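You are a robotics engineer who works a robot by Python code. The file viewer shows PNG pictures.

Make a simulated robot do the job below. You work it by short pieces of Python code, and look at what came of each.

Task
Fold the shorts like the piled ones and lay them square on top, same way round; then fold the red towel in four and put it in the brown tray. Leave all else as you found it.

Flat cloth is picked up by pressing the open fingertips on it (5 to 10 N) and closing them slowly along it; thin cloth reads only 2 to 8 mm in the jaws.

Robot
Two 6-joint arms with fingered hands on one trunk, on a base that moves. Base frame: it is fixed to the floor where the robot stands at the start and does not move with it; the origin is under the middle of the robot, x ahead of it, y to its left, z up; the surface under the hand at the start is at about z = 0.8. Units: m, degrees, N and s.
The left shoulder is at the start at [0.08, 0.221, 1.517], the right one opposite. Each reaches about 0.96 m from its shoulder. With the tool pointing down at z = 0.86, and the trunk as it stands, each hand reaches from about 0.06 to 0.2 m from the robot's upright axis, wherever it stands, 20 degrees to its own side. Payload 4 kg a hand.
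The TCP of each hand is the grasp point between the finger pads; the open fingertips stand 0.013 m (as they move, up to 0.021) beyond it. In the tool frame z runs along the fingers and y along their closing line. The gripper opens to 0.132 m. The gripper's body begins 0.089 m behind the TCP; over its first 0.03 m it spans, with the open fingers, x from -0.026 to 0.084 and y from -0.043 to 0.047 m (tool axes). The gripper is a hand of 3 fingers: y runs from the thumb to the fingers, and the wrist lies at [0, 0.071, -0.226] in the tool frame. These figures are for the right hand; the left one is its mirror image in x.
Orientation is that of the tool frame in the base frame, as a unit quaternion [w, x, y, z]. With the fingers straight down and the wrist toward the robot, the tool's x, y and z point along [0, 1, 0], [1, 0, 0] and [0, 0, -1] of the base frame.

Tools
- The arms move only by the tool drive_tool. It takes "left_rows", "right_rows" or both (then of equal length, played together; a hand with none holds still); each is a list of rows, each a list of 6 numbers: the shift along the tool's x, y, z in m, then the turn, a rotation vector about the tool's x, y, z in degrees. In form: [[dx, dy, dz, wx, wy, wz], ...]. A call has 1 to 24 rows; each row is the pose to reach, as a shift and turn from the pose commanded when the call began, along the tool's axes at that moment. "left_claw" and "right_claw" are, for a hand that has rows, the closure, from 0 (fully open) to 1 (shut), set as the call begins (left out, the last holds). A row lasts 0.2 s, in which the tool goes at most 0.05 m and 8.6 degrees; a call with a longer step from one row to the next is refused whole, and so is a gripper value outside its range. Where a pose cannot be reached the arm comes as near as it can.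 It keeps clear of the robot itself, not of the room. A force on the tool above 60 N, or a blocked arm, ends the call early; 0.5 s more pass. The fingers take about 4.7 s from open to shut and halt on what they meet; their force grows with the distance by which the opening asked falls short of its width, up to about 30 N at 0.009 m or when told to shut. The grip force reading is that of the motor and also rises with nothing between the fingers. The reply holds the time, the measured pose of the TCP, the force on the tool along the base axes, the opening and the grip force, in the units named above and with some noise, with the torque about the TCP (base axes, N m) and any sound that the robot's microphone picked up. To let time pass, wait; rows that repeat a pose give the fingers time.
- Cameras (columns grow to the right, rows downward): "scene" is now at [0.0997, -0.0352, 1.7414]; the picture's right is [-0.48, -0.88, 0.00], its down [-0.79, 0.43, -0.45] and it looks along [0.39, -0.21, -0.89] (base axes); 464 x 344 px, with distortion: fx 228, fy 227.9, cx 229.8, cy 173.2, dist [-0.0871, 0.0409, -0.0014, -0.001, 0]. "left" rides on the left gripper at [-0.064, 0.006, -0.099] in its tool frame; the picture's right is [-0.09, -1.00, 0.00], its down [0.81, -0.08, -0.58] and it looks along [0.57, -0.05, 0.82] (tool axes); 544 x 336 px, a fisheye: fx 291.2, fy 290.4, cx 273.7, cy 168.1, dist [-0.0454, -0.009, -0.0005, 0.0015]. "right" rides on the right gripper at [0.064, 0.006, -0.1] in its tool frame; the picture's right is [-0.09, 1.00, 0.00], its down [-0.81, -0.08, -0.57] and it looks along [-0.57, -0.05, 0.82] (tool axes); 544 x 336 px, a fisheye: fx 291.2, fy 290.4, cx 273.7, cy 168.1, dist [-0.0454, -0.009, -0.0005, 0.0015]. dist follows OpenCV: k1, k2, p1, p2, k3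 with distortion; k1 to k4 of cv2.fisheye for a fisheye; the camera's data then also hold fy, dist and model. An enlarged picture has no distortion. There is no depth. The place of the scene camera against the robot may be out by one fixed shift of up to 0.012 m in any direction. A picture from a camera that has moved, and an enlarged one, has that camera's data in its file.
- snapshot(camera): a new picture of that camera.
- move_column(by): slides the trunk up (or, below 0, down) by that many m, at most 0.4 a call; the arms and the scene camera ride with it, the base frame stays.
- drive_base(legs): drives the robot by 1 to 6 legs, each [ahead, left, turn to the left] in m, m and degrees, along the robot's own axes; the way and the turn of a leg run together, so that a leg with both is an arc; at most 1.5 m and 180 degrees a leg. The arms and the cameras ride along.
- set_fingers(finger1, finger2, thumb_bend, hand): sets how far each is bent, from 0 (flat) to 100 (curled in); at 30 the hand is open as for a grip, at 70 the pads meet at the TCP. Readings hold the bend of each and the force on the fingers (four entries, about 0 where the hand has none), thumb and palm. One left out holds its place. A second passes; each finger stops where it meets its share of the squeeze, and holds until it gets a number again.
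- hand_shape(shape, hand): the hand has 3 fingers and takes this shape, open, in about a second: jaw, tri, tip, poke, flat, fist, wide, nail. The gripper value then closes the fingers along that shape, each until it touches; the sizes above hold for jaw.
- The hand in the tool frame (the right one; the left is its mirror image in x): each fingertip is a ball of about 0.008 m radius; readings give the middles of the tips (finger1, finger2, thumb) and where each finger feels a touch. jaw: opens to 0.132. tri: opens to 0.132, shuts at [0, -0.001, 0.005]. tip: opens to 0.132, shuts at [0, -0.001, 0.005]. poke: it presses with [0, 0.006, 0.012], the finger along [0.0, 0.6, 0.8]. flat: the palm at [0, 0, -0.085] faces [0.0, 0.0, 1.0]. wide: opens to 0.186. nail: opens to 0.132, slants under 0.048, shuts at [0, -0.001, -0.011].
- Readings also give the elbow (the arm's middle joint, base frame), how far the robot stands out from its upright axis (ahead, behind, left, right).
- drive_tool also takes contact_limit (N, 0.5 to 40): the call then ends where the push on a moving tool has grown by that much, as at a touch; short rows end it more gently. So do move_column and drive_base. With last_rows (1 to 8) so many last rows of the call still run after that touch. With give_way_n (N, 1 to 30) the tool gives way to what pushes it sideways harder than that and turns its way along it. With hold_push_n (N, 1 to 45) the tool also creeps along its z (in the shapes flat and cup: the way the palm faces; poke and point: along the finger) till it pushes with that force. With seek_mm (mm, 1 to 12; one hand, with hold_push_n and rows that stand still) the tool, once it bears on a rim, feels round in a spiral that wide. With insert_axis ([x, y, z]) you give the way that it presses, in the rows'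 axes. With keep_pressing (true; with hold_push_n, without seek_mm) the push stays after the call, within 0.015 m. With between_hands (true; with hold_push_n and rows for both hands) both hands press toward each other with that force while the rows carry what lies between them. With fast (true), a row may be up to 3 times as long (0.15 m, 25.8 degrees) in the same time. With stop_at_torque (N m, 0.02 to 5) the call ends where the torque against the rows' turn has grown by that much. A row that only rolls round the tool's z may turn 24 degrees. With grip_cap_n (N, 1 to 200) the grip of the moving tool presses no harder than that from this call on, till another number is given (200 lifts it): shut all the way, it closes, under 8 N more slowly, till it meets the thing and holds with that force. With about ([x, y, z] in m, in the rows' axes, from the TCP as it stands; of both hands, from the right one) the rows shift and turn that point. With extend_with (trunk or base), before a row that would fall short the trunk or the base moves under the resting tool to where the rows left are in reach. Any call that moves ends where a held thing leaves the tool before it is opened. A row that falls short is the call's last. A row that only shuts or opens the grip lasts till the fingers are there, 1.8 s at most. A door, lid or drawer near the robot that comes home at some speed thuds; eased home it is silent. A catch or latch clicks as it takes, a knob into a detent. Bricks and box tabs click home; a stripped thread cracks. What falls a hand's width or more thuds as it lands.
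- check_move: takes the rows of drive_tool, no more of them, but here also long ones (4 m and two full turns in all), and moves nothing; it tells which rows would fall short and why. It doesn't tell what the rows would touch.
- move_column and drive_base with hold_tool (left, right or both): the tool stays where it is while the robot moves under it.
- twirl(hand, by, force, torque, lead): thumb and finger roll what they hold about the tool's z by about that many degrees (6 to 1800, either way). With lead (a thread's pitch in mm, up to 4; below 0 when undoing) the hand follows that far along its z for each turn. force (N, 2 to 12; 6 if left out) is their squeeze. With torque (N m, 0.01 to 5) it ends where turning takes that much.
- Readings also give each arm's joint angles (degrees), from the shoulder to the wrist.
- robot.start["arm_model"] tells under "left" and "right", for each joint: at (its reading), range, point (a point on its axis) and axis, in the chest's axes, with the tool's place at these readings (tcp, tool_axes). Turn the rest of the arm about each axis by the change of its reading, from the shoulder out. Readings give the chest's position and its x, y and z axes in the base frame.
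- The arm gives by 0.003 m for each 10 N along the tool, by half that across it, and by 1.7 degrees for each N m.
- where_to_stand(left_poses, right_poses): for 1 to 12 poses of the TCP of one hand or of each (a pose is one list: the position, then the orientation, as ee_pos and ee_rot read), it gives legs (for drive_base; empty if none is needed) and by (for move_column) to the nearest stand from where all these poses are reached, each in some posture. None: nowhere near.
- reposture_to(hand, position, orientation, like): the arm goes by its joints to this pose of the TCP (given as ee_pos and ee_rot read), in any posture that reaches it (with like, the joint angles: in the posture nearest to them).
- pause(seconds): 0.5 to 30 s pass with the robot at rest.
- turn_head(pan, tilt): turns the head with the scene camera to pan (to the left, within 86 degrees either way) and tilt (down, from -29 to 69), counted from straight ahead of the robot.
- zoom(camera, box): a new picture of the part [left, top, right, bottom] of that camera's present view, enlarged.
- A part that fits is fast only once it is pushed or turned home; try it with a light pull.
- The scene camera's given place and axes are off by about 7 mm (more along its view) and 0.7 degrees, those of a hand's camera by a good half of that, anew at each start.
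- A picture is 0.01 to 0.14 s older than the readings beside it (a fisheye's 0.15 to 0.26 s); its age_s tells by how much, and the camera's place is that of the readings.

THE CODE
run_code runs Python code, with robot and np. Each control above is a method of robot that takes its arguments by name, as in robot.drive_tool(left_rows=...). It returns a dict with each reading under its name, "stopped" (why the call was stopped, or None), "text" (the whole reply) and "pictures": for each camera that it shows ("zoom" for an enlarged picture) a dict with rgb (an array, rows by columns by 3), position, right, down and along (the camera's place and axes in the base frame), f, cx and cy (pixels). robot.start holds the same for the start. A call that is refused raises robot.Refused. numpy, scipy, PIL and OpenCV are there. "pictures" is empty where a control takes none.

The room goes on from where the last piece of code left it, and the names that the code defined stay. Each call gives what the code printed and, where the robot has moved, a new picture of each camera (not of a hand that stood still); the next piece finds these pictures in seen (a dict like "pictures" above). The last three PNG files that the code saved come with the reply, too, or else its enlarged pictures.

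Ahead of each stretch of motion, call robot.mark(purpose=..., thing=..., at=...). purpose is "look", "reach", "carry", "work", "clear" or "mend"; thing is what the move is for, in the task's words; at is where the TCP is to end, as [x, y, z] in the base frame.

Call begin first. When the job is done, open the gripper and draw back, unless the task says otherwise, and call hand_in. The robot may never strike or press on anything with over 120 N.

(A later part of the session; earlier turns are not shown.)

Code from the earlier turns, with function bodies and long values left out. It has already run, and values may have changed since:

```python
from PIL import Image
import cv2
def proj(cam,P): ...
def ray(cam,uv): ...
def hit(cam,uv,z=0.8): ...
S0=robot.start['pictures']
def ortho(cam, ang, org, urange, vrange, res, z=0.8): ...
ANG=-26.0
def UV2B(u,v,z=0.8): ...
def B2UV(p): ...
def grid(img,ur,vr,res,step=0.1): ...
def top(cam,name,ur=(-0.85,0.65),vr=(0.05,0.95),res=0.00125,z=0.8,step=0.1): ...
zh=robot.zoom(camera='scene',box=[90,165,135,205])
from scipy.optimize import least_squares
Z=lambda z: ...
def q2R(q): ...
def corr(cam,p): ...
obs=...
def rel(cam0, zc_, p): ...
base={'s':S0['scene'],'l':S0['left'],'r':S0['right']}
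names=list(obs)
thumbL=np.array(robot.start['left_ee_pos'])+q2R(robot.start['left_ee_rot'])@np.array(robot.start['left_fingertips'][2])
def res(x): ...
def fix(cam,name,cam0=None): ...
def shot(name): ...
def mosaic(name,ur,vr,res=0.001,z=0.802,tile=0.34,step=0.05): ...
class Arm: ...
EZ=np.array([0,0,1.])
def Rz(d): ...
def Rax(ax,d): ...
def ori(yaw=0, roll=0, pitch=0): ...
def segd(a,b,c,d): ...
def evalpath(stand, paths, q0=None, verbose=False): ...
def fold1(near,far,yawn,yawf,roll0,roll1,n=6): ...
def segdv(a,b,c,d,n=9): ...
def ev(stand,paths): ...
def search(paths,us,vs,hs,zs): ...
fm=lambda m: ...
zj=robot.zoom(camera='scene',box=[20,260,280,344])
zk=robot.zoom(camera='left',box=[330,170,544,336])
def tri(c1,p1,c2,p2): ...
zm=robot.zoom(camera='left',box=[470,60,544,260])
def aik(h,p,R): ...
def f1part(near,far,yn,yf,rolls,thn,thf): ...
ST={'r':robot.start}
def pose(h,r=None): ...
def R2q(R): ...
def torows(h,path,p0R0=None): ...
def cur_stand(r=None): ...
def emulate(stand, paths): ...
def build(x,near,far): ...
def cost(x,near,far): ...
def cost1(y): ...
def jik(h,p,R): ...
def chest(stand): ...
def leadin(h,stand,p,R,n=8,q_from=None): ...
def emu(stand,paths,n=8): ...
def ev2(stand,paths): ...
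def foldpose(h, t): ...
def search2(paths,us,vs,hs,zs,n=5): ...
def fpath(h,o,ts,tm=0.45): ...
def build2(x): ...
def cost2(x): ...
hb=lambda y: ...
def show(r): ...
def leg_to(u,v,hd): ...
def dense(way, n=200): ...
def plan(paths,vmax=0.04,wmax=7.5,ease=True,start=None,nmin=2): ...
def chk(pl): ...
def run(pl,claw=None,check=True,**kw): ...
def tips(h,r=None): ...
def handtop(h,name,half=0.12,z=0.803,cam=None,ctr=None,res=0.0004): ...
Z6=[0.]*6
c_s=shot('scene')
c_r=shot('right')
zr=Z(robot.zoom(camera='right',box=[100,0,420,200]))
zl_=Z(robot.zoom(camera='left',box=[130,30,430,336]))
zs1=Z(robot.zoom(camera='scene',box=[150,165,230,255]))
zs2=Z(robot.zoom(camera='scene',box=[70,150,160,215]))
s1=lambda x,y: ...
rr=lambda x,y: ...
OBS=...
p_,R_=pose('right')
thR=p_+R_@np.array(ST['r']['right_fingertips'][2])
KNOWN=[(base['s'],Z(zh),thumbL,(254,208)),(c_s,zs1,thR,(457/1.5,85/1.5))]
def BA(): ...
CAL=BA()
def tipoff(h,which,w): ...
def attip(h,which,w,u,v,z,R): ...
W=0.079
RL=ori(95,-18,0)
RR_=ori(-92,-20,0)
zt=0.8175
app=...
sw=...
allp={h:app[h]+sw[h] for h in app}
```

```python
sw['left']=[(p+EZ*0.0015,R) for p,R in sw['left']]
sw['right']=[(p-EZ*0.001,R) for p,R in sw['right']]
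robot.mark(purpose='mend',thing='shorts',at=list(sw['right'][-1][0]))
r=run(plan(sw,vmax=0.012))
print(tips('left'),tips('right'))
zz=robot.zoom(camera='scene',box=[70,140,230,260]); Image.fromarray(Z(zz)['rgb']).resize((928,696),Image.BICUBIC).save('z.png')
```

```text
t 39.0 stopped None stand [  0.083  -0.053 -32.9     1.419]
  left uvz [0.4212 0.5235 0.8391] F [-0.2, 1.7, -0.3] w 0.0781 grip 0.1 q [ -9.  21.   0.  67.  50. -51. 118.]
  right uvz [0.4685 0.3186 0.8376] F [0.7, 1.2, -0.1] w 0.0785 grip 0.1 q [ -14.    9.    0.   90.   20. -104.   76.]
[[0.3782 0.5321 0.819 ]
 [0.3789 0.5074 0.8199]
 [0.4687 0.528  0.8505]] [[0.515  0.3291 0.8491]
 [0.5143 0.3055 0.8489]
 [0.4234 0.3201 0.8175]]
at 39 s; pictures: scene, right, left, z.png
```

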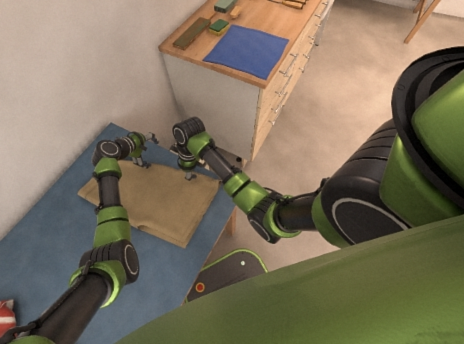

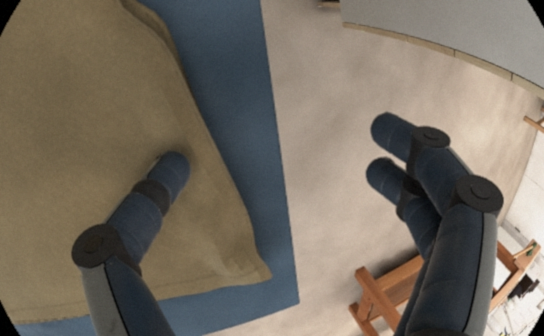

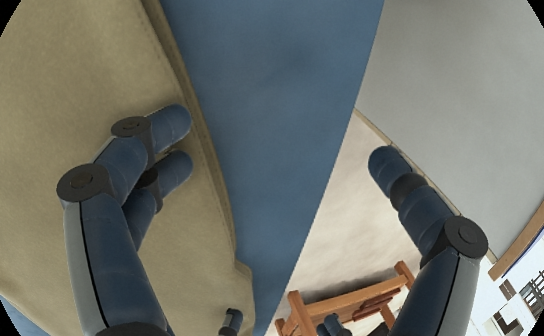

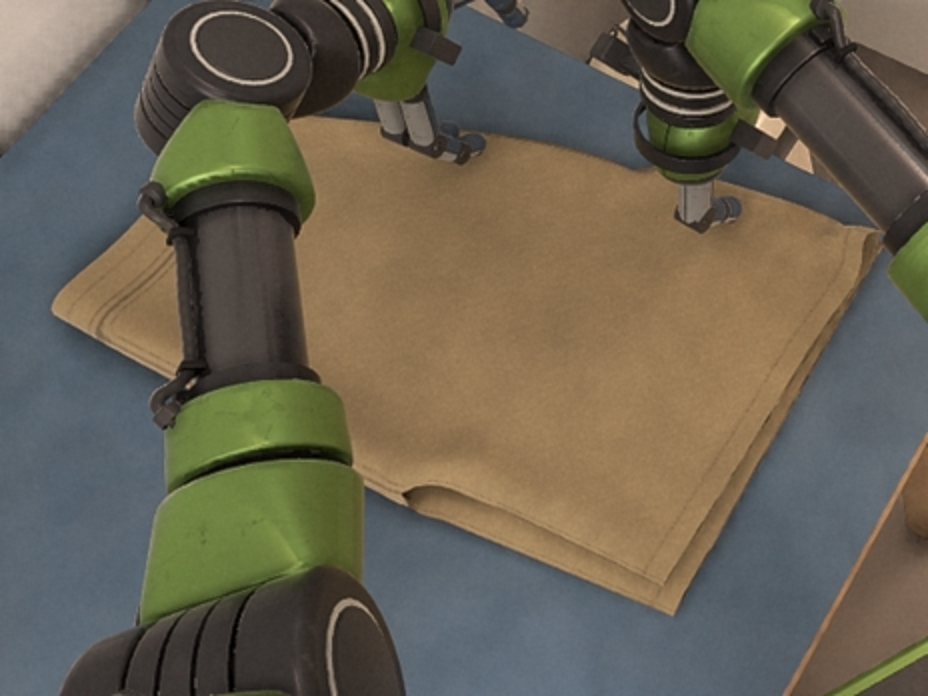

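```python
cj=fix(Z(zj),'scene',S0['scene']); cm=fix(Z(zm),'left',S0['left']); ck=fix(Z(zk),'left',S0['left'])
print('corner',tri(cj,(153,232),cm,(147,425)),'green',tri(cj,(101,276),cm,(152,523)),'jar',tri(cj,(78,338),ck,(294,160)))
def crossC(y):
    return {'left':[(UV2B(0.188,0.418,0.818),ori(y[0])),(UV2B(0.188,0.418,0.87),ori(y[0],0,y[2]*0.2)),(UV2B(0.188,0.40,1.0),ori(y[0],0,y[2]*0.7)),(UV2B(0.188,0.38,1.15),ori(y[0],0,y[2]))],
            'right':[(UV2B(0.398,0.418,0.818),ori(y[1])),(UV2B(0.398,0.418,0.87),ori(y[1],0,y[2]*0.2)),(UV2B(0.398,0.40,1.0),ori(y[1],0,y[2]*0.7)),(UV2B(0.398,0.38,1.15),ori(y[1],0,y[2]))]}
def pileD(y):
    P={}
    for h,u,yy in(('left',-0.508,y[0]),('right',-0.298,y[1])):
        P[h]=[(UV2B(u,0.45,1.14),ori(yy,y[4],y[2])),(UV2B(u,0.33,0.96),ori(yy,y[4]*.5,(y[2]+y[3])/2)),(UV2B(u,0.205,0.845),ori(yy,0,y[3]))]
    return P
for y in([0,0,50],[0,0,65],[10,-10,60],[-10,10,60]):
    print(y); search2(crossC(y),[0.08,0.15,0.22,0.29],[0,-0.05,-0.1,-0.15,-0.2],[-35,-25,-15,-5,5],[1.42,1.5,1.58],n=2)
for y in([0,0,55,35,0],[0,0,65,40,20],[10,10,60,40,10]):
    print(y); search2(pileD(y),[-0.11,-0.05],[0,-0.05,-0.1,-0.15,-0.2],[15,25,35,45,55],[1.42,1.5,1.58],n=2)
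```

```text
corner (array([-0.4785,  0.0892,  0.8306]), np.float64(4.615202255681793e-05)) green (array([-0.5421,  0.0189,  0.8644]), np.float64(0.006483585727458341)) jar (array([-0.5429, -0.0702,  0.8903]), np.float64(0.006295198605475332))
[0, 0, 50]
-0.17 [ 0.15  0.   -5.    1.58] {'reach': 0.0, 'q6': -0.67, 'yaw': 54.35, 'q7': 118.93, 'q5': 143.89, 'sing': 91.72, 'arms': 0.21, 'body': 0.21, 'q4': 4.77, 'q2': 41.27, 'elbz': 1.2}
-0.18 [  0.15   0.   -15.     1.58] {'reach': -0.0, 'q6': -0.74, 'yaw': 60.05, 'q7': 114.8, 'q5': 143.47, 'sing': 94.51, 'arms': 0.21, 'body': 0.22, 'q4': 9.61, 'q2': 48.3, 'elbz': 1.2}
[0, 0, 65]
0.06 [ 0.15  0.   -5.    1.58] {'reach': 0.0, 'q6': 8.95, 'yaw': 46.02, 'q7': 113.32, 'q5': 140.59, 'sing': 80.91, 'arms': 0.21, 'body': 0.19, 'q4': 5.76, 'q2': 30.23, 'elbz': 1.2}
-0.08 [  0.15   0.   -15.     1.58] {'reach': -0.0, 'q6': 10.44, 'yaw': 50.23, 'q7': 107.89, 'q5': 139.48, 'sing': 84.37, 'arms': 0.21, 'body': 0.2, 'q4': 9.52, 'q2': 37.6, 'elbz': 1.21}
[10, -10, 60]
0.06 [ 0.15  0.   -5.    1.58] {'reach': 0.01, 'q6': 8.19, 'yaw': 49.8, 'q7': 108.04, 'q5': 139.03, 'sing': 90.63, 'arms': 0.21, 'body': 0.2, 'q4': 5.16, 'q2': 33.84, 'elbz': 1.2}
-0.03 [ 0.22 -0.1  -5.    1.5 ] {'reach': 0.01, 'q6': -0.12, 'yaw': 75.17, 'q7': 132.6, 'q5': 145.12, 'sing': 106.24, 'arms': 0.21, 'body': 0.24, 'q4': 7.55, 'q2': 58.05, 'elbz': 1.12}
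[-10, 10, 60]
-0.02 [  0.15   0.   -15.     1.58] {'reach': -0.0, 'q6': 2.04, 'yaw': 52.31, 'q7': 118.68, 'q5': 140.52, 'sing': 92.37, 'arms': 0.19, 'body': 0.21, 'q4': 9.0, 'q2': 40.7, 'elbz': 1.21}
-0.08 [ 0.15  0.   -5.    1.58] {'reach': -0.0, 'q6': 3.22, 'yaw': 47.55, 'q7': 123.67, 'q5': 140.94, 'sing': 88.86, 'arms': 0.19, 'body': 0.19, 'q4': 4.85, 'q2': 33.24, 'elbz': 1.2}
[0, 0, 55, 35, 0]
1.82 [-0.11 -0.2  35.    1.58] {'reach': 0.04, 'q6': 12.31, 'yaw': 76.09, 'q7': 107.32, 'q5': 152.91, 'sing': 73.92, 'arms': 0.2, 'body': 0.24, 'q4': 47.49, 'q2': 66.28, 'elbz': 1.21}
1.71 [-0.11 -0.2  25.    1.58] {'reach': 0.07, 'q6': 14.86, 'yaw': 67.84, 'q7': 109.15, 'q5': 152.96, 'sing': 74.15, 'arms': 0.19, 'body': 0.23, 'q4': 56.11, 'q2': 72.72, 'elbz': 1.21}
[0, 0, 65, 40, 20]
1.76 [-0.11 -0.2  35.    1.58] {'reach': 0.05, 'q6': 36.4, 'yaw': 73.2, 'q7': 103.14, 'q5': 151.15, 'sing': 67.5, 'arms': 0.2, 'body': 0.24, 'q4': 40.71, 'q2': 62.8, 'elbz': 1.2}
1.64 [-0.11 -0.2  25.    1.58] {'reach': 0.07, 'q6': 37.81, 'yaw': 65.27, 'q7': 105.21, 'q5': 151.45, 'sing': 70.08, 'arms': 0.19, 'body': 0.23, 'q4': 48.16, 'q2': 69.09, 'elbz': 1.21}
[10, 10, 60, 40, 10]
1.67 [-0.11 -0.2  35.    1.58] {'reach': 0.05, 'q6': 19.37, 'yaw': 72.37, 'q7': 109.29, 'q5': 151.59, 'sing': 71.15, 'arms': 0.19, 'body': 0.24, 'q4': 44.43, 'q2': 66.95, 'elbz': 1.21}
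1.54 [-0.11 -0.15 55.    1.58] {'reach': 0.02, 'q6': 16.64, 'yaw': 70.42, 'q7': 97.76, 'q5': 150.96, 'sing': 67.75, 'arms': 0.19, 'body': 0.23, 'q4': 25.48, 'q2': 50.77, 'elbz': 1.2}
at 39 s; pictures: none, as the robot has not moved
```

```python
c_s=fix(shot('scene'),'scene'); x,y,hd=ST['r']['robot x, y, heading']
for zz_ in(0.1,0.2,0.3):
    P=hit(c_s,[(188,297),(200,272),(220,260),(240,251),(252,252),(262,262),(267,272)],zz_); Q=(P-np.array([x,y,zz_]))@Rz(hd); print(zz_,np.round(Q[:,:2],2).tolist(),np.round(np.hypot(Q[:,0],Q[:,1]),3))
print('leg',B2UV(hit(fix(zs1,'scene',shot('scene')),[(557/1.5,392/1.5),(591/1.5,408/1.5),(607/1.5,383/1.5)],0.0)))
def crossC(y):
    return {h:[(UV2B(u,0.418,0.818),ori(yy)),(UV2B(u,0.418,0.87),ori(yy,0,y[2]*0.2)),(UV2B(u,0.41,0.96),ori(yy,0,y[2]*0.55)),(UV2B(u,0.40,1.08),ori(yy,0,y[2]))] for h,u,yy in(('left',0.188,y[0]),('right',0.398,y[1]))}
search2(crossC([0,0,55]),[0.08,0.1,0.12,0.14],[0,-0.02,-0.04,-0.06],[-25,-20,-15,-10,-5,0],[1.46,1.49,1.52,1.55],n=8);
```

```text
0.1 [[0.13, 0.25], [0.23, 0.13], [0.23, -0.02], [0.22, -0.16], [0.18, -0.22], [0.09, -0.25], [0.03, -0.24]] [0.286 0.262 0.235 0.272 0.285 0.264 0.244]
0.2 [[0.13, 0.23], [0.22, 0.12], [0.23, -0.02], [0.21, -0.15], [0.17, -0.21], [0.1, -0.23], [0.03, -0.23]] [0.269 0.249 0.226 0.261 0.272 0.251 0.232]
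0.3 [[0.13, 0.22], [0.21, 0.11], [0.22, -0.02], [0.21, -0.14], [0.17, -0.2], [0.1, -0.22], [0.04, -0.22]] [0.251 0.237 0.217 0.25  0.26  0.239 0.219]
leg [[0.4054 0.1927]
 [0.4084 0.1465]
 [0.4446 0.1435]]
1.07 [  0.08   0.   -15.     1.55] {'reach': 0.02, 'q6': 4.32, 'yaw': 54.77, 'q7': 109.54, 'q5': 139.41, 'sing': 96.53, 'arms': 0.2, 'body': 0.21, 'q4': 18.67, 'q2': 48.19, 'elbz': 1.17}
0.98 [  0.1    0.   -15.     1.55] {'reach': 0.02, 'q6': 3.91, 'yaw': 56.2, 'q7': 110.85, 'q5': 140.31, 'sing': 95.97, 'arms': 0.2, 'body': 0.21, 'q4': 17.93, 'q2': 47.2, 'elbz': 1.17}
0.91 [  0.12  -0.02 -10.     1.55] {'reach': 0.02, 'q6': 3.63, 'yaw': 58.06, 'q7': 117.24, 'q5': 142.5, 'sing': 95.57, 'arms': 0.21, 'body': 0.22, 'q4': 17.4, 'q2': 46.49, 'elbz': 1.17}
0.9 [  0.12   0.   -15.     1.55] {'reach': 0.02, 'q6': 3.61, 'yaw': 57.81, 'q7': 112.28, 'q5': 141.29, 'sing': 95.54, 'arms': 0.21, 'body': 0.22, 'q4': 17.38, 'q2': 46.46, 'elbz': 1.17}
0.86 [  0.14  -0.02 -10.     1.55] {'reach': 0.02, 'q6': 3.42, 'yaw': 60.02, 'q7': 119.02, 'q5': 143.52, 'sing': 95.25, 'arms': 0.21, 'body': 0.22, 'q4': 17.02, 'q2': 45.98, 'elbz': 1.17}
0.77 [  0.1    0.   -10.     1.55] {'reach': 0.02, 'q6': 3.09, 'yaw': 53.23, 'q7': 112.77, 'q5': 140.64, 'sing': 95.22, 'arms': 0.2, 'body': 0.21, 'q4': 15.65, 'q2': 44.05, 'elbz': 1.17}
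0.7 [  0.12   0.   -10.     1.55] {'reach': 0.03, 'q6': 2.78, 'yaw': 54.88, 'q7': 114.26, 'q5': 141.58, 'sing': 94.64, 'arms': 0.21, 'body': 0.21, 'q4': 15.07, 'q2': 43.19, 'elbz': 1.17}
0.69 [  0.08   0.   -10.     1.55] {'reach': 0.01, 'q6': 3.49, 'yaw': 51.76, 'q7': 111.39, 'q5': 139.77, 'sing': 95.34, 'arms': 0.2, 'body': 0.2, 'q4': 16.44, 'q2': 45.16, 'elbz': 1.17}
at 39 s; pictures: none, as the robot has not moved
```

```python
robot.mark(purpose='clear',thing='shorts',at=list(pose('right')[0]+EZ*0.13))
r=show(robot.move_column(by=0.13))
robot.mark(purpose='reach',thing='shorts',at=list(UV2B(0.36,0.44,0.97)))
r=show(robot.drive_base(legs=[leg_to(0.11,-0.015,-13)]))
r=show(robot.turn_head(pan=0,tilt=63))
M=mosaic('m.png',(-0.1,0.55),(0.1,0.8),0.001)
```

```text
t 41.0 stopped None stand [  0.083  -0.053 -32.9     1.549]
  left uvz [0.4215 0.524  0.9679] F [-0.4, 1.7, -0.5] w 0.0781 grip 0.2 q [ -9.  21.   0.  66.  50. -51. 118.]
  right uvz [0.4679 0.3186 0.9661] F [0.8, 0.5, -0.6] w 0.0785 grip 0.1 q [ -14.    9.    0.   90.   20. -104.   76.]
t 43.0 stopped None stand [  0.109  -0.014 -13.1     1.549]
  left uvz [0.2332 0.6431 0.9685] F [-1.4, 0.9, -0.1] w 0.0781 grip 0.0 q [ -9.  21.   0.  67.  50. -51. 118.]
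  right uvz [0.3468 0.4662 0.9668] F [1.2, 1.1, 0.3] w 0.0785 grip 0.0 q [ -14.    9.    0.   90.   20. -104.   76.]
t 44.4 stopped None stand [  0.109  -0.014 -13.1     1.549]
  left uvz [0.2333 0.6424 0.9686] F [-1.0, 0.9, -0.4] w 0.0781 grip 0.1 q [ -9.  21.   0.  67.  50. -51. 118.]
  right uvz [0.347  0.4656 0.967 ] F [1.0, 0.9, 0.0] w 0.0785 grip 0.1 q [ -14.    9.    0.   90.   20. -104.   76.]
at 44 s; pictures: scene, right, left, m.png
```

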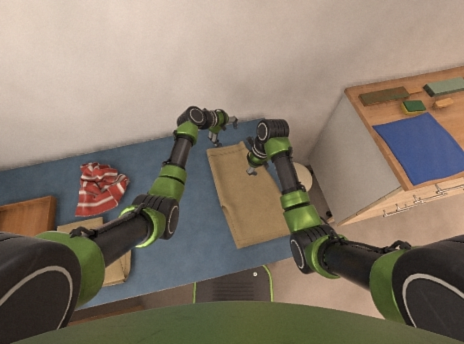

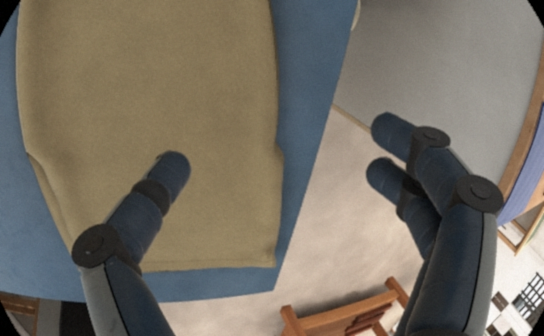

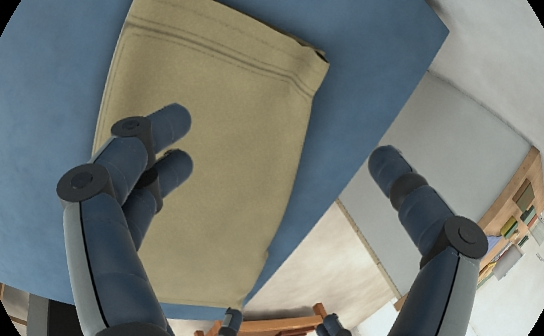

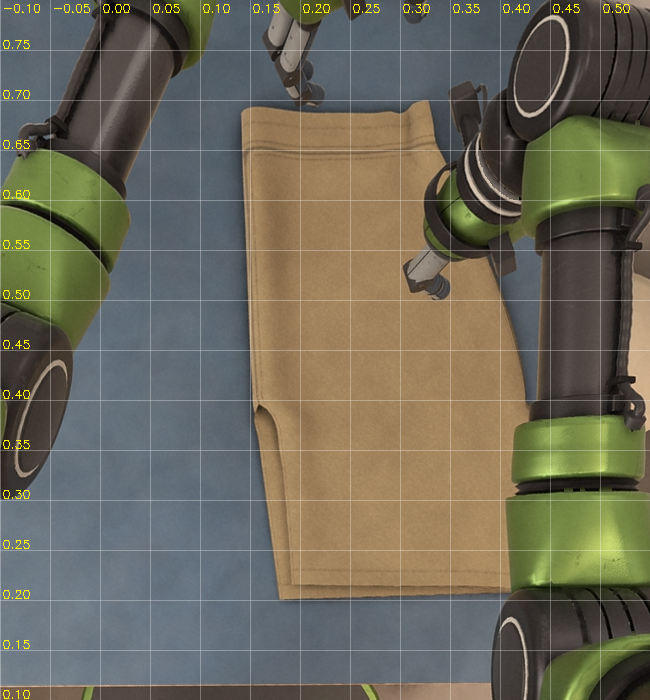

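```python
a=handtop('left',None,half=0.3,res=0.001,z=0.807,ctr=(0.3,0.46)); b=handtop('right',None,half=0.3,res=0.001,z=0.807,ctr=(0.3,0.46))
def top2(h,ctr,half=0.3,res=0.001,z=0.807,step=0.05):
    cam=fix(shot(h),h); ur=(ctr[0]-half,ctr[0]+half); vr=(ctr[1]-half,ctr[1]+half); n=int(round(2*half/res))
    return grid(ortho(cam,ANG,(0,0),ur,vr,res,z),ur,vr,res,step)[:n,:n]
Image.fromarray(np.hstack([top2('left',(0.3,0.46)),top2('right',(0.3,0.46))])).save('h.png')
z1_=Z(robot.zoom(camera='left',box=[270,20,350,110])); z2_=Z(robot.zoom(camera='scene',box=[220,130,260,165]))
Image.fromarray(np.hstack([z1_['rgb'],cv2.resize(z2_['rgb'],(725,544))])).save('z.png')
```

```text
at 44 s; pictures: h.png, z.png
```

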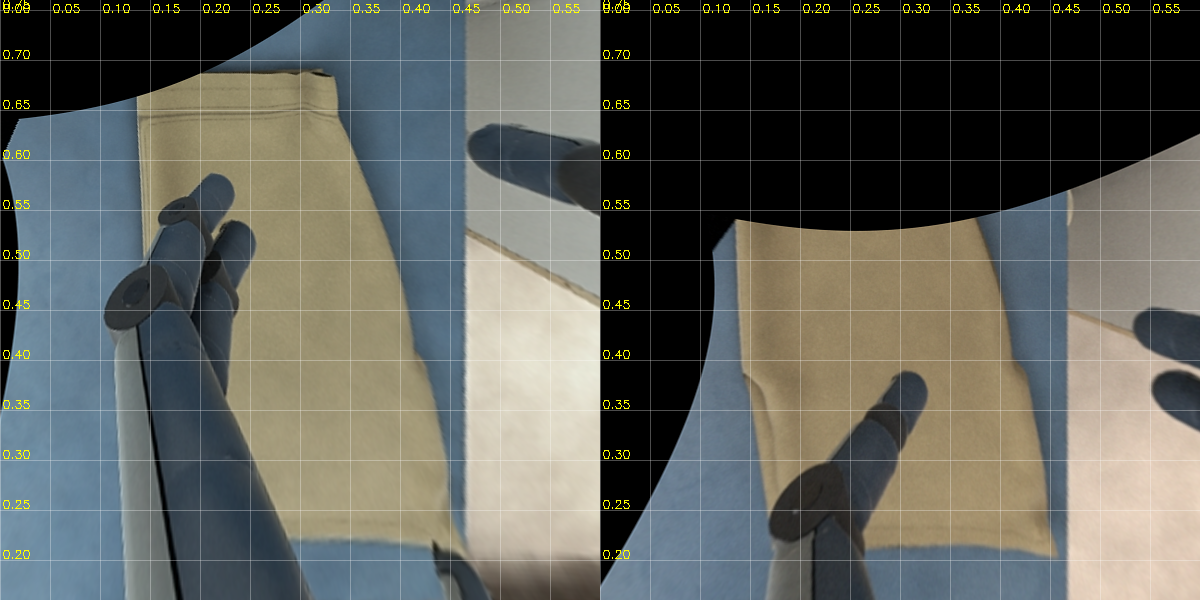

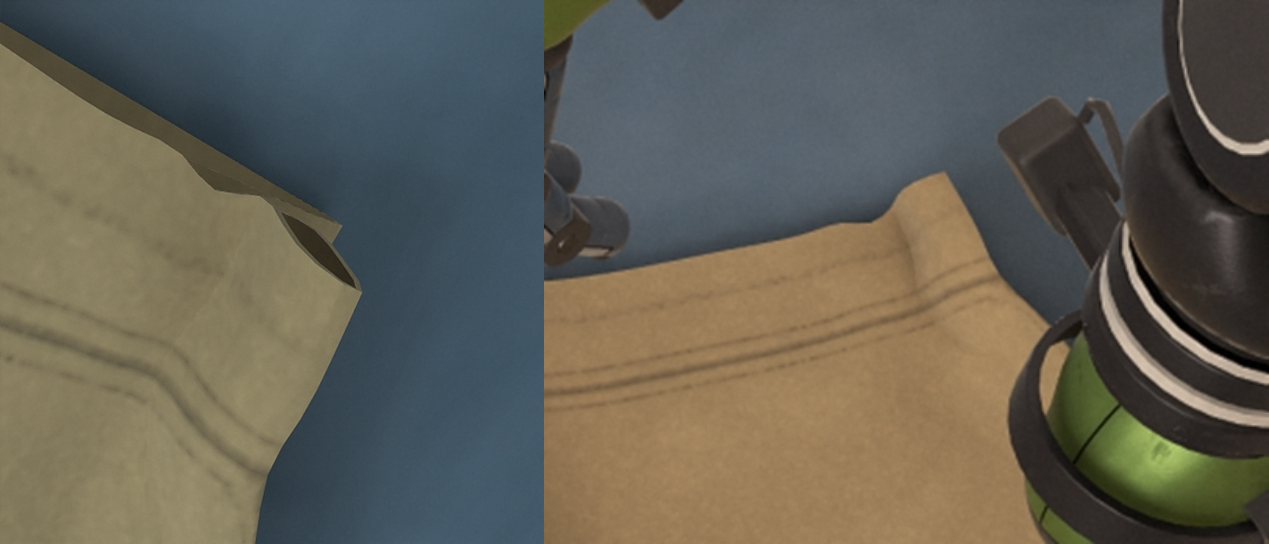

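```python
cs=cur_stand()
gl=(UV2B(0.183,0.412,0.845),ori(1,0,2)); gr=(UV2B(0.386,0.415,0.845),ori(1,0,2))
wl=leadin('left',cs,*gl,n=5); wr=leadin('right',cs,*gr,n=5)
print([np.round(np.r_[B2UV(p),p[2]],3) for p,R in wl]); print([np.round(np.r_[B2UV(p),p[2]],3) for p,R in wr])
pl=plan({'left':wl,'right':wr},vmax=0.04,wmax=8); print(len(pl['left']),chk(pl)); print(fm(ev2(cs,pl)[1]))
```

```text
[array([0.223, 0.594, 0.934]), array([0.214, 0.553, 0.903]), array([0.206, 0.511, 0.878]), array([0.196, 0.464, 0.858]), array([0.183, 0.412, 0.845])]
[array([0.363, 0.467, 0.943]), array([0.376, 0.468, 0.916]), array([0.383, 0.459, 0.889]), array([0.386, 0.442, 0.865]), array([0.386, 0.415, 0.845])]
16 every row is in reach
{'reach': 0.04, 'q6': 3.57, 'yaw': 83.6, 'q7': 57.58, 'q5': 114.31, 'sing': 52.65, 'arms': 0.18, 'body': 0.28, 'q4': 59.68, 'q2': 76.66, 'elbz': 1.19}
at 44 s; pictures: scene
```

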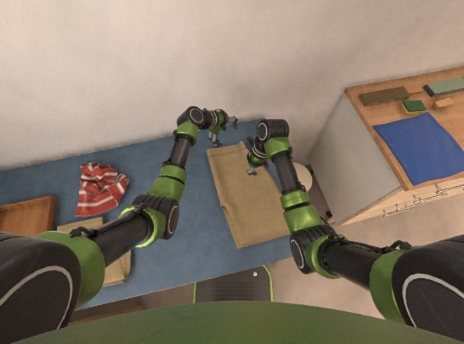

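```python
robot.mark(purpose='reach',thing='shorts',at=list(gr[0]))
r=run(pl,check=False)
a=handtop('left',None,half=0.15,res=0.0005,z=0.807); b=handtop('right',None,half=0.15,res=0.0005,z=0.807); Image.fromarray(np.hstack([a[:600,:600],b[:600,:600]])).save('h.png')
print(tips('left'),tips('right'))
```

```text
t 48.5 stopped None stand [  0.109  -0.014 -13.1     1.549]
  left uvz [0.1833 0.4119 0.845 ] F [0.6, -0.3, 0.1] w 0.0781 grip 0.0 q [ -24.   14.    0.   62.   23. -106.   38.]
  right uvz [0.3859 0.4147 0.8447] F [0.3, 0.1, 0.1] w 0.0785 grip 0.0 q [  -8.   16.    0.   58.   -4. -113.   -6.]
[[0.1949 0.4586 0.8411]
 [0.1702 0.4592 0.8417]
 [0.1845 0.3633 0.8391]] [[0.3732 0.462  0.8411]
 [0.3968 0.4623 0.8413]
 [0.3867 0.3656 0.8397]]
at 49 s; pictures: scene, right, left, h.png
```

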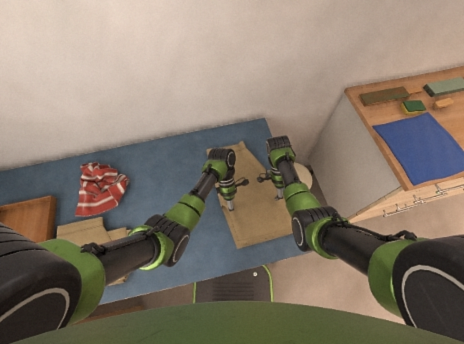

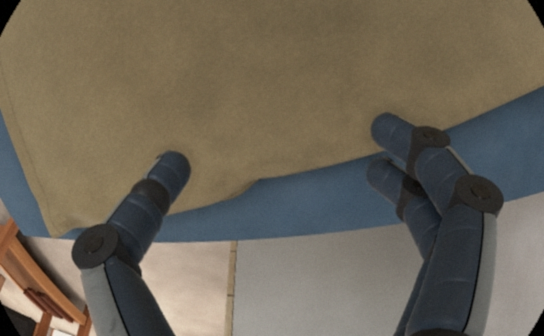

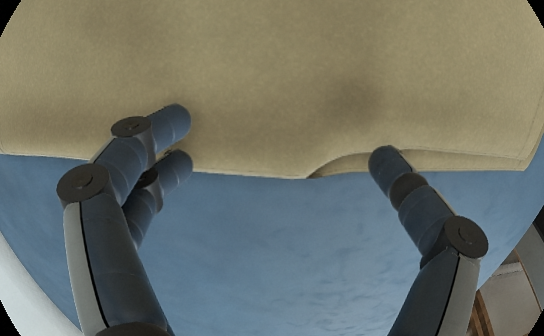

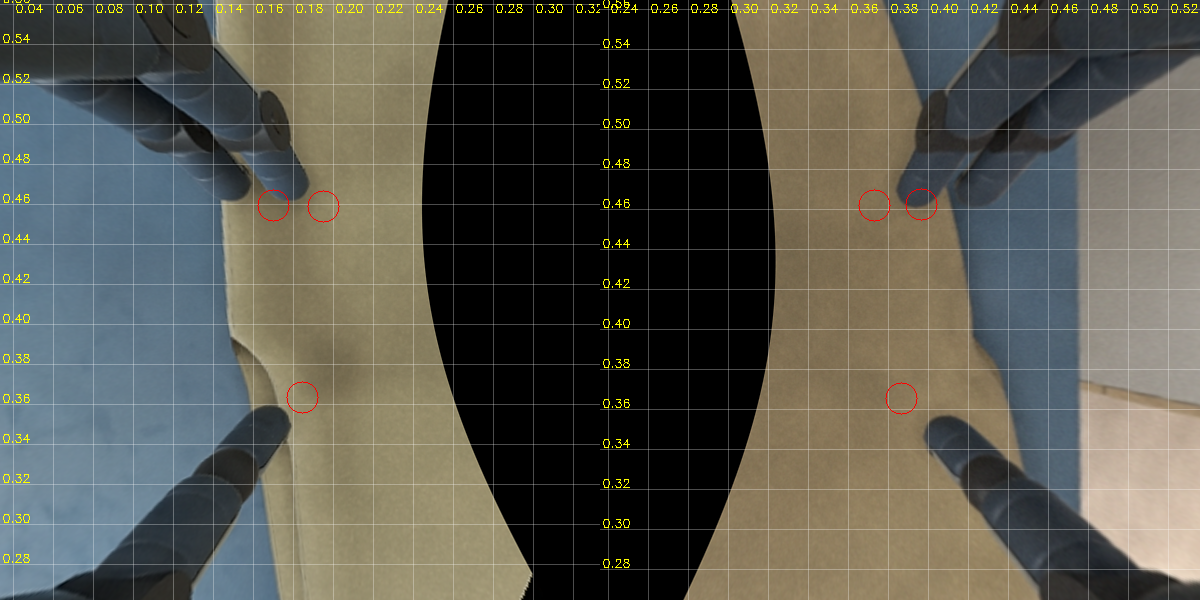

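```python
robot.mark(purpose='reach',thing='shorts',at=list(UV2B(0.388,0.415,0.818)))
r=run(plan({'left':[(UV2B(0.189,0.412,0.823),ori(1,0,0))],'right':[(UV2B(0.389,0.415,0.823),ori(1,0,0))]},vmax=0.015))
r=show(robot.drive_tool(left_rows=[Z6]*3,right_rows=[Z6]*3,hold_push_n=8))
robot.mark(purpose='work',thing='shorts',at=list(UV2B(0.388,0.415,0.818)))
r=show(robot.drive_tool(left_rows=[Z6]*16,right_rows=[Z6]*16,left_claw=1.0,right_claw=1.0,hold_push_n=8))
print(tips('left'),tips('right'))
zz=robot.zoom(camera='scene',box=[190,135,310,255]); Image.fromarray(Z(zz)['rgb']).resize((928,696),Image.BICUBIC).save('z.png')
```

```text
t 49.6 stopped None stand [  0.109  -0.014 -13.1     1.549]
  left uvz [0.1891 0.4121 0.8235] F [0.2, 0.1, 0.4] w 0.0781 grip 0.0 q [ -24.   18.    0.   52.   24. -102.   36.]
  right uvz [0.3889 0.4157 0.8238] F [0.1, -0.1, 0.0] w 0.0785 grip 0.1 q [  -8.   20.    0.   48.   -4. -108.   -6.]
t 50.9 stopped None stand [  0.109  -0.014 -13.1     1.549]
  left uvz [0.1891 0.4122 0.8173] F [0.4, 1.4, 5.5] w 0.0781 grip 0.1 q [ -24.   18.    0.   50.   24. -101.   36.]
  right uvz [0.3887 0.4159 0.8176] F [-0.6, -0.5, 4.7] w 0.0785 grip 0.0 q [  -8.   21.    0.   45.   -4. -106.   -6.]
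t 59.3 stopped None stand [  0.109  -0.014 -13.1     1.549]
  left uvz [0.1897 0.4138 0.8164] F [0.6, -1.1, 7.1] w 0.0169 grip 30.4 q [ -24.   18.    0.   50.   24. -100.   36.]
  right uvz [0.388  0.4179 0.8189] F [2.3, 1.1, 9.0] w 0.0073 grip 29.9 q [  -8.   21.    0.   46.   -4. -106.   -6.]
[[0.2013 0.4429 0.8131]
 [0.1771 0.4423 0.8127]
 [0.1894 0.4229 0.8184]] [[0.3768 0.4245 0.8158]
 [0.3998 0.4216 0.8136]
 [0.3882 0.4028 0.8153]]
at 59 s; pictures: scene, right, left, z.png
```

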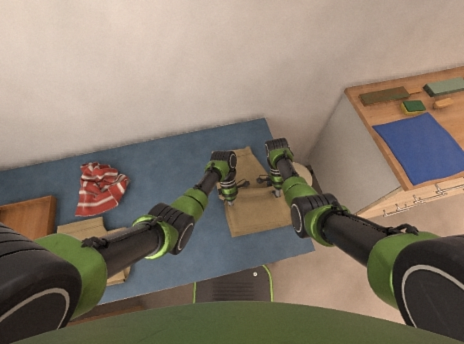

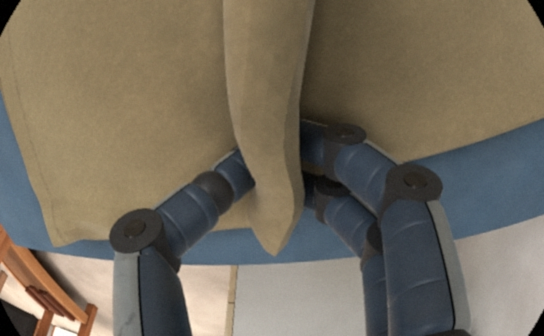

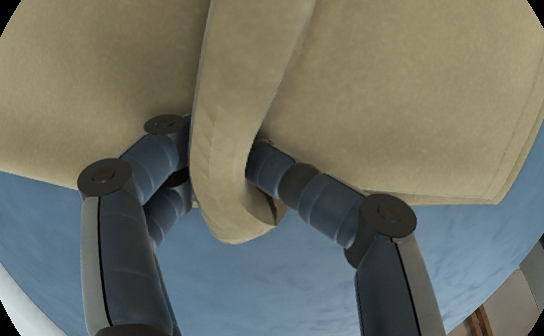

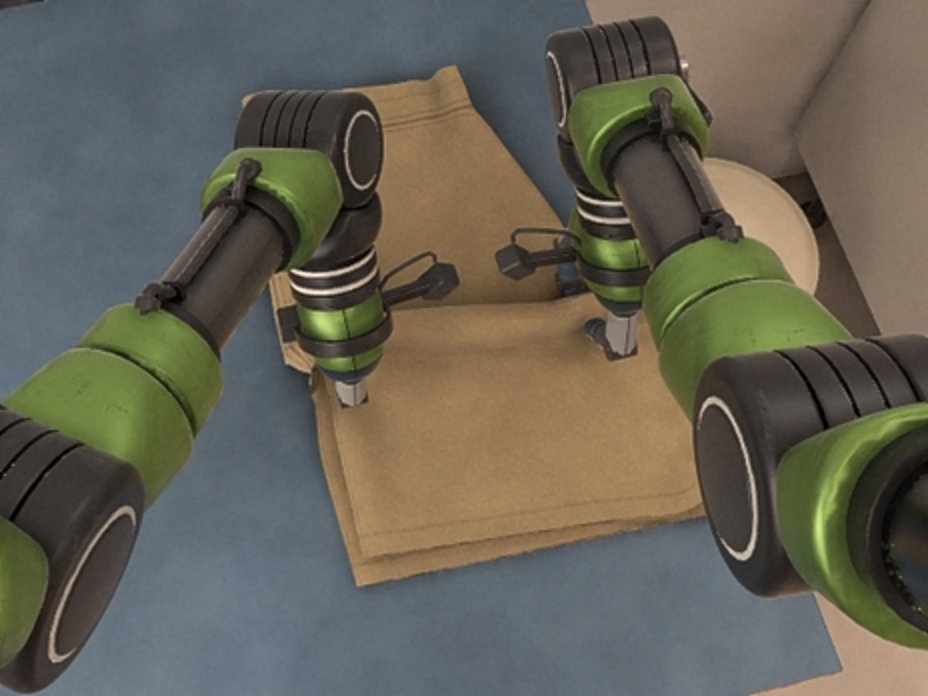

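```python
def gpt(h,r=None):
    T=np.array((r or ST['r'])[h+'_fingertips']); g=((T[0]+T[1])/2+T[2])/2; g[0]=0; return g
G={h:gpt(h) for h in('left','right')}; print(G)
def atg(h,u,v,z,R): return (UV2B(u,v,z)-R@G[h],R)
UL,UR=0.189,0.3885
lift={'left':[atg('left',UL,0.428,0.86,ori(1,0,8)),atg('left',UL,0.415,0.95,ori(1,0,28))],'right':[atg('right',UR,0.414,0.86,ori(1,0,8)),atg('right',UR,0.415,0.95,ori(1,0,28))]}
robot.mark(purpose='carry',thing='shorts',at=list(lift['right'][-1][0]))
r=run(plan(lift,vmax=0.02,wmax=4))
print(tips('left'),tips('right'))
zz=robot.zoom(camera='scene',box=[190,135,310,255]); Image.fromarray(Z(zz)['rgb']).resize((928,696),Image.BICUBIC).save('z.png')
```

```text
{'left': array([0.    , 0.0189, 0.0009]), 'right': array([ 0.    , -0.005 ,  0.0039])}
t 61.6 stopped None stand [  0.109  -0.014 -13.1     1.549]
  left uvz [0.1894 0.3969 0.9393] F [0.8, -2.0, -2.5] w 0.0163 grip 30.0 q [ -36.   -2.    0.   99.   10. -104.   52.]
  right uvz [0.3882 0.4154 0.9524] F [1.5, 2.2, -2.0] w 0.0073 grip 30.5 q [  -6.   -3.    0.  102.   -2. -111.   -8.]
[[0.2009 0.4258 0.9479]
 [0.1769 0.424  0.949 ]
 [0.1888 0.4047 0.9458]] [[0.3768 0.4224 0.9513]
 [0.4    0.4211 0.9494]
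 [0.3886 0.4038 0.9445]]
at 62 s; pictures: scene, right, left, z.png
```

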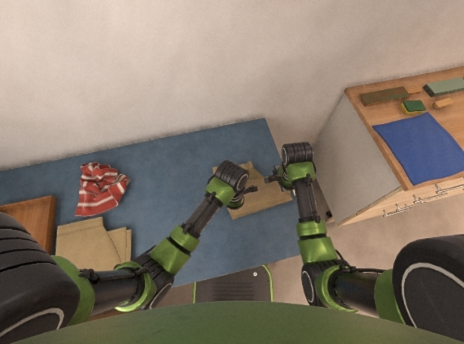

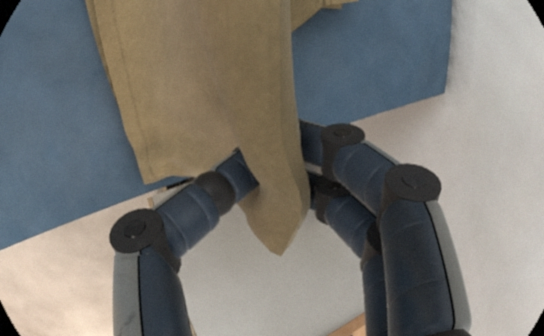

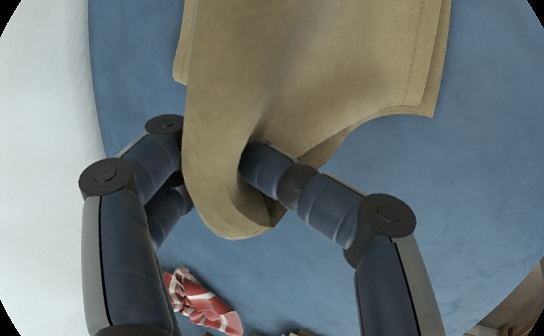

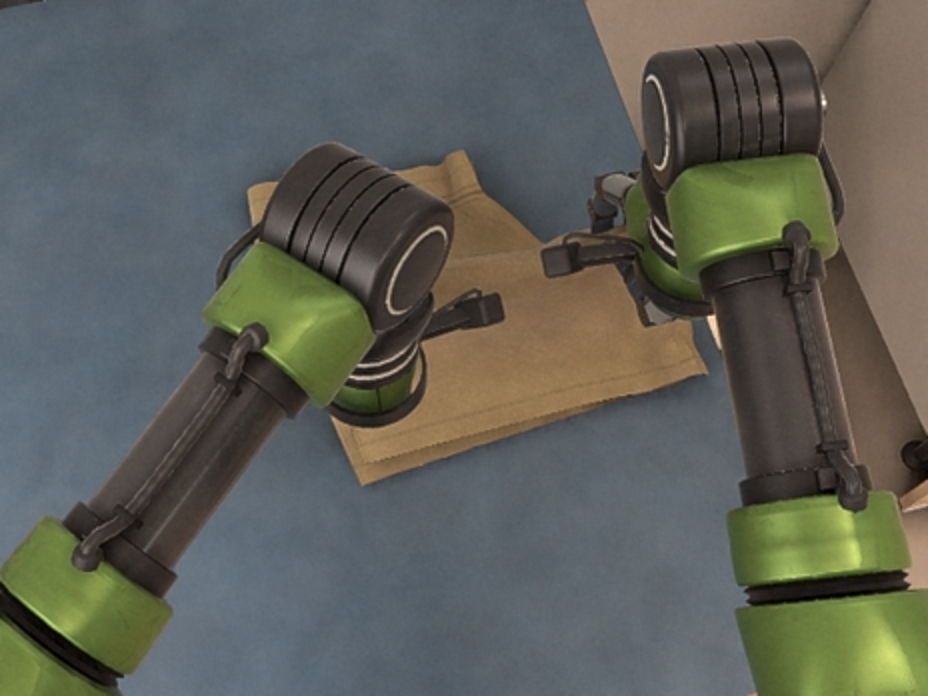

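```python
def layD(ul=-0.507,ur=-0.3075,pit=(55,50,42,36),roll=(10,5,0,0)):
    K=[(0.44,1.10),(0.37,1.00),(0.28,0.91),(0.208,0.848)]
    return {h:[atg(h,u,v,z,ori(0,rl,pt)) for (v,z),pt,rl in zip(K,pit,roll)] for h,u in(('left',ul),('right',ur))}
L=search2(layD(),[-0.11,-0.08],[0,-0.05,-0.1,-0.15,-0.2],[15,20,25,30,35,45],[1.55,1.585],n=8)
for st in[(-0.11,-0.15,25,1.585),(-0.11,-0.1,30,1.585),(-0.11,-0.15,30,1.549)]: print(st,emu(st,layD()))
```

```text
1.54 [-0.11  -0.2   35.     1.585] {'reach': 0.04, 'q6': 24.55, 'yaw': 75.61, 'q7': 106.58, 'q5': 158.34, 'sing': 71.1, 'arms': 0.19, 'body': 0.24, 'q4': 47.75, 'q2': 67.54, 'elbz': 1.21}
1.53 [-0.11 -0.2  45.    1.55] {'reach': 0.04, 'q6': 17.53, 'yaw': 77.07, 'q7': 105.18, 'q5': 158.48, 'sing': 74.97, 'arms': 0.19, 'body': 0.24, 'q4': 36.28, 'q2': 59.36, 'elbz': 1.17}
1.5 [-0.11 -0.2  35.    1.55] {'reach': 0.07, 'q6': 18.93, 'yaw': 75.61, 'q7': 106.17, 'q5': 158.44, 'sing': 78.59, 'arms': 0.19, 'body': 0.24, 'q4': 43.46, 'q2': 65.56, 'elbz': 1.17}
1.5 [-0.11  -0.2   30.     1.585] {'reach': 0.06, 'q6': 25.46, 'yaw': 71.4, 'q7': 107.41, 'q5': 158.4, 'sing': 72.41, 'arms': 0.19, 'body': 0.24, 'q4': 51.71, 'q2': 70.79, 'elbz': 1.21}
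1.46 [-0.11 -0.2  30.    1.55] {'reach': 0.08, 'q6': 19.92, 'yaw': 71.4, 'q7': 106.99, 'q5': 158.48, 'sing': 79.53, 'arms': 0.19, 'body': 0.23, 'q4': 47.41, 'q2': 68.69, 'elbz': 1.18}
1.44 [-0.11  -0.2   25.     1.585] {'reach': 0.07, 'q6': 26.58, 'yaw': 67.36, 'q7': 108.41, 'q5': 158.5, 'sing': 73.33, 'arms': 0.19, 'body': 0.23, 'q4': 55.91, 'q2': 71.14, 'elbz': 1.22}
1.4 [-0.11 -0.2  25.    1.55] {'reach': 0.09, 'q6': 21.09, 'yaw': 67.36, 'q7': 107.98, 'q5': 158.55, 'sing': 80.17, 'arms': 0.19, 'body': 0.23, 'q4': 51.57, 'q2': 68.65, 'elbz': 1.18}
1.37 [-0.11  -0.15  45.     1.585] {'reach': 0.05, 'q6': 22.32, 'yaw': 76.09, 'q7': 97.1, 'q5': 158.15, 'sing': 71.36, 'arms': 0.19, 'body': 0.24, 'q4': 34.76, 'q2': 58.55, 'elbz': 1.21}
(-0.11, -0.15, 25, 1.585) every row is in reach

(-0.11, -0.1, 30, 1.585) every row is in reach

(-0.11, -0.15, 30, 1.549) every row is in reach
at 62 s; pictures: scene
```

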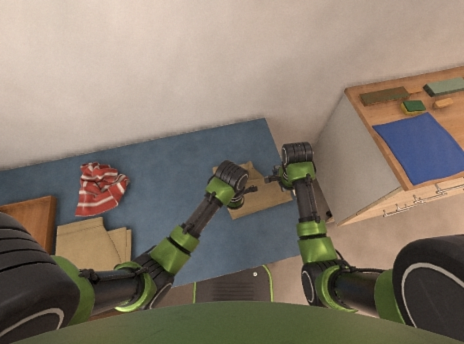

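```python
lift={h:[atg(h,u,0.42,1.03,ori(0.5,0,44)),atg(h,u,0.425,1.11,ori(0,0,57))] for h,u in(('left',UL),('right',UR))}
robot.mark(purpose='carry',thing='shorts',at=list(lift['right'][-1][0]))
r=run(plan(lift,vmax=0.025,wmax=5))
if r and not r['stopped']:
    robot.mark(purpose='carry',thing='shorts',at=list(UV2B(-0.15,0.36,1.11)))
    r=show(robot.drive_base(legs=[leg_to(-0.10,-0.15,25)]))
    print(tips('left'),tips('right'))
```

```text
t 64.0 stopped None stand [  0.109  -0.014 -13.1     1.549]
  left uvz [0.1888 0.4144 1.0942] F [1.8, -3.8, -3.5] w 0.0158 grip 29.7 q [ -49.   -8.    0.  122.  -15. -105.   57.]
  right uvz [0.3883 0.4246 1.1165] F [2.3, 4.8, -1.5] w 0.0075 grip 29.7 q [  -3.  -15.    0.  132.    3. -101.   -9.]
t 66.5 stopped None stand [-0.108 -0.148 25.4    1.549]
  left uvz [-0.3086  0.2395  1.0938] F [3.8, -2.8, -2.8] w 0.0154 grip 30.0 q [ -49.   -8.    0.  122.  -15. -105.   56.]
  right uvz [-0.1588  0.3714  1.1152] F [-1.4, 5.8, -1.8] w 0.0073 grip 29.9 q [  -3.  -15.    0.  132.    3. -100.   -9.]
[[-0.3123  0.2634  1.1153]
 [-0.3304  0.2479  1.1153]
 [-0.3111  0.2427  1.104 ]] [[-0.1731  0.3707  1.118 ]
 [-0.1536  0.3847  1.1162]
 [-0.1556  0.3671  1.1032]]
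at 66 s; pictures: scene, right, left
```

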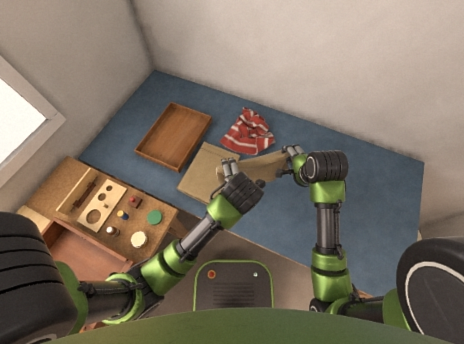

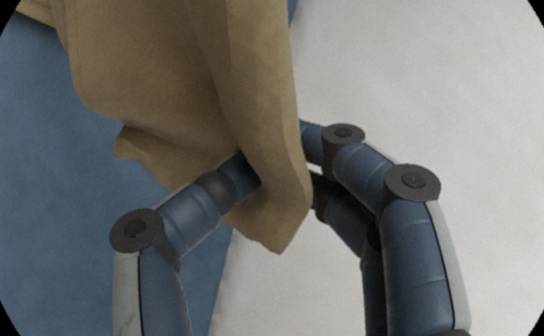

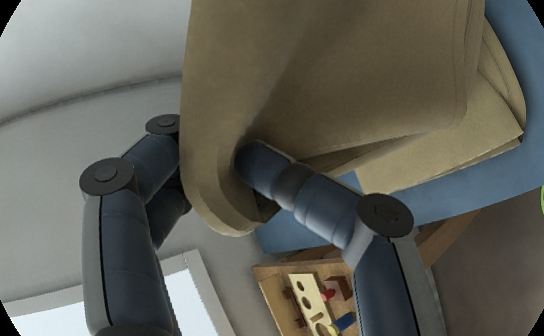

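```python
S2=dict(seen)
M=mosaic('m.png',(-1.0,0.0),(-0.45,0.86),0.00125,z=0.822,tile=0.45)
zz=robot.zoom(camera='scene',box=[170,100,350,235]); Image.fromarray(Z(zz)['rgb']).resize((928,696),Image.BICUBIC).save('z.png')
```

```text
at 68 s; pictures: m.png, z.png
```

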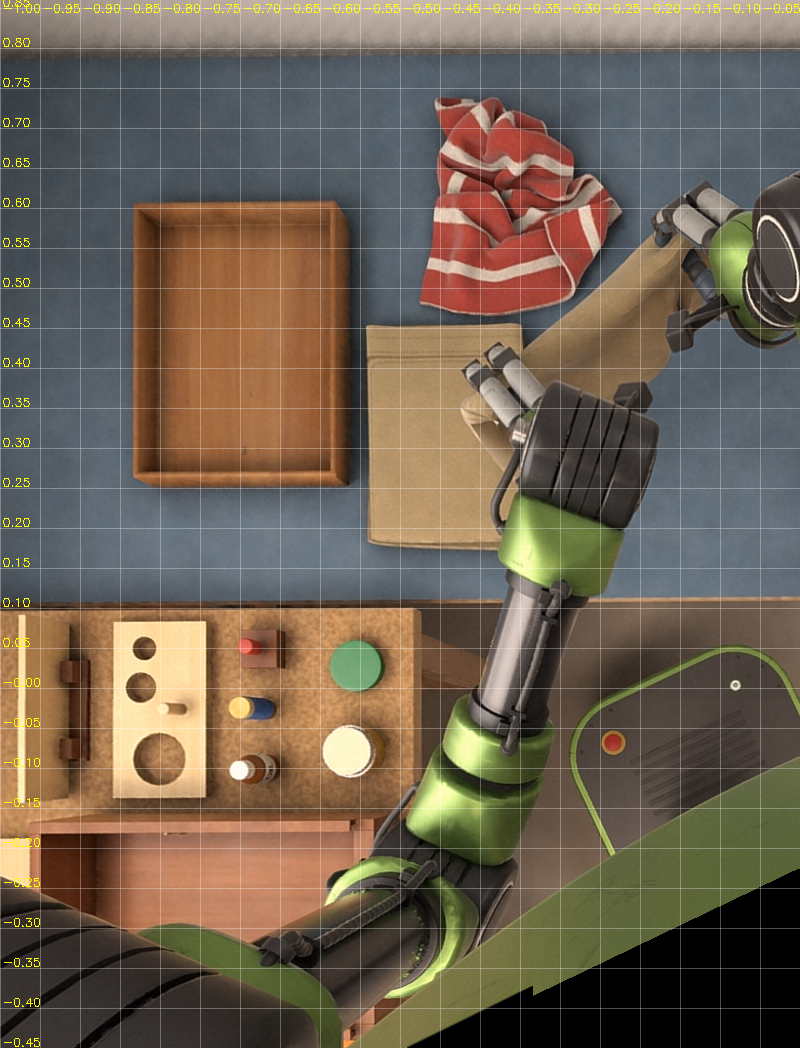

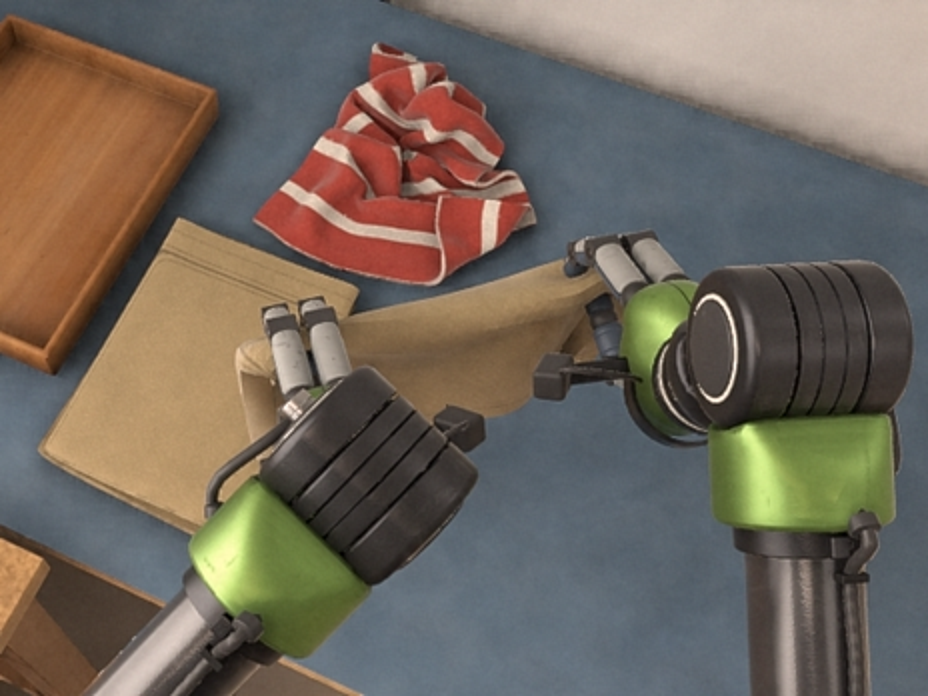

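```python
cl=fix(shot('left'),'left'); print('pile near-right corner by left cam',B2UV(hit(cl,[(522,135)],0.8226)))
def gpos(h,r=None):
    p,R=pose(h,r); g=p+R@G[h]; return np.r_[B2UV(g),g[2]]
print(gpos('left'),gpos('right'))
def pair(cu,cv,z,yaw,pitch,sep=0.1995,roll=0):
    d=np.array([np.cos(np.radians(yaw)),np.sin(np.radians(yaw))])*sep/2
    R=Rz(yaw)@ori(0,roll,pitch)
    return {'left':atg('left',cu-d[0],cv-d[1],z,R),'right':atg('right',cu+d[0],cv+d[1],z,R)}
def seq(L): return {h:[x[h] for x in L] for h in('left','right')}
c0=(gpos('left')+gpos('right'))/2
CU=-0.403
way=seq([pair(c0[0]+(CU-c0[0])*t,c0[1]+(0.435-c0[1])*t,1.11,38.5*(1-t),57) for t in(0.33,0.66,1)])
robot.mark(purpose='carry',thing='shorts',at=list(way['right'][-1][0]))
r=run(plan(way,vmax=0.025,wmax=4))
zz=robot.zoom(camera='scene',box=[140,70,320,205]); Image.fromarray(Z(zz)['rgb']).resize((928,696),Image.BICUBIC).save('z.png')
```

```text
pile near-right corner by left cam [[-0.271   0.1884]]
[-0.3156  0.2483  1.1091] [-0.1591  0.3718  1.1089]
t 71.3 stopped None stand [-0.108 -0.149 25.4    1.549]
  left uvz [-0.5054  0.4213  1.0946] F [-1.6, -2.1, -2.9] w 0.0152 grip 29.4 q [ -5.  15.   0.  96.   6. -94. -19.]
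  right uvz [-0.3068  0.432   1.1173] F [-0.3, 4.8, -1.7] w 0.0073 grip 30.0 q [ -29.   13.    0.  102.  -14. -104.   50.]
at 71 s; pictures: scene, right, left, z.png
```

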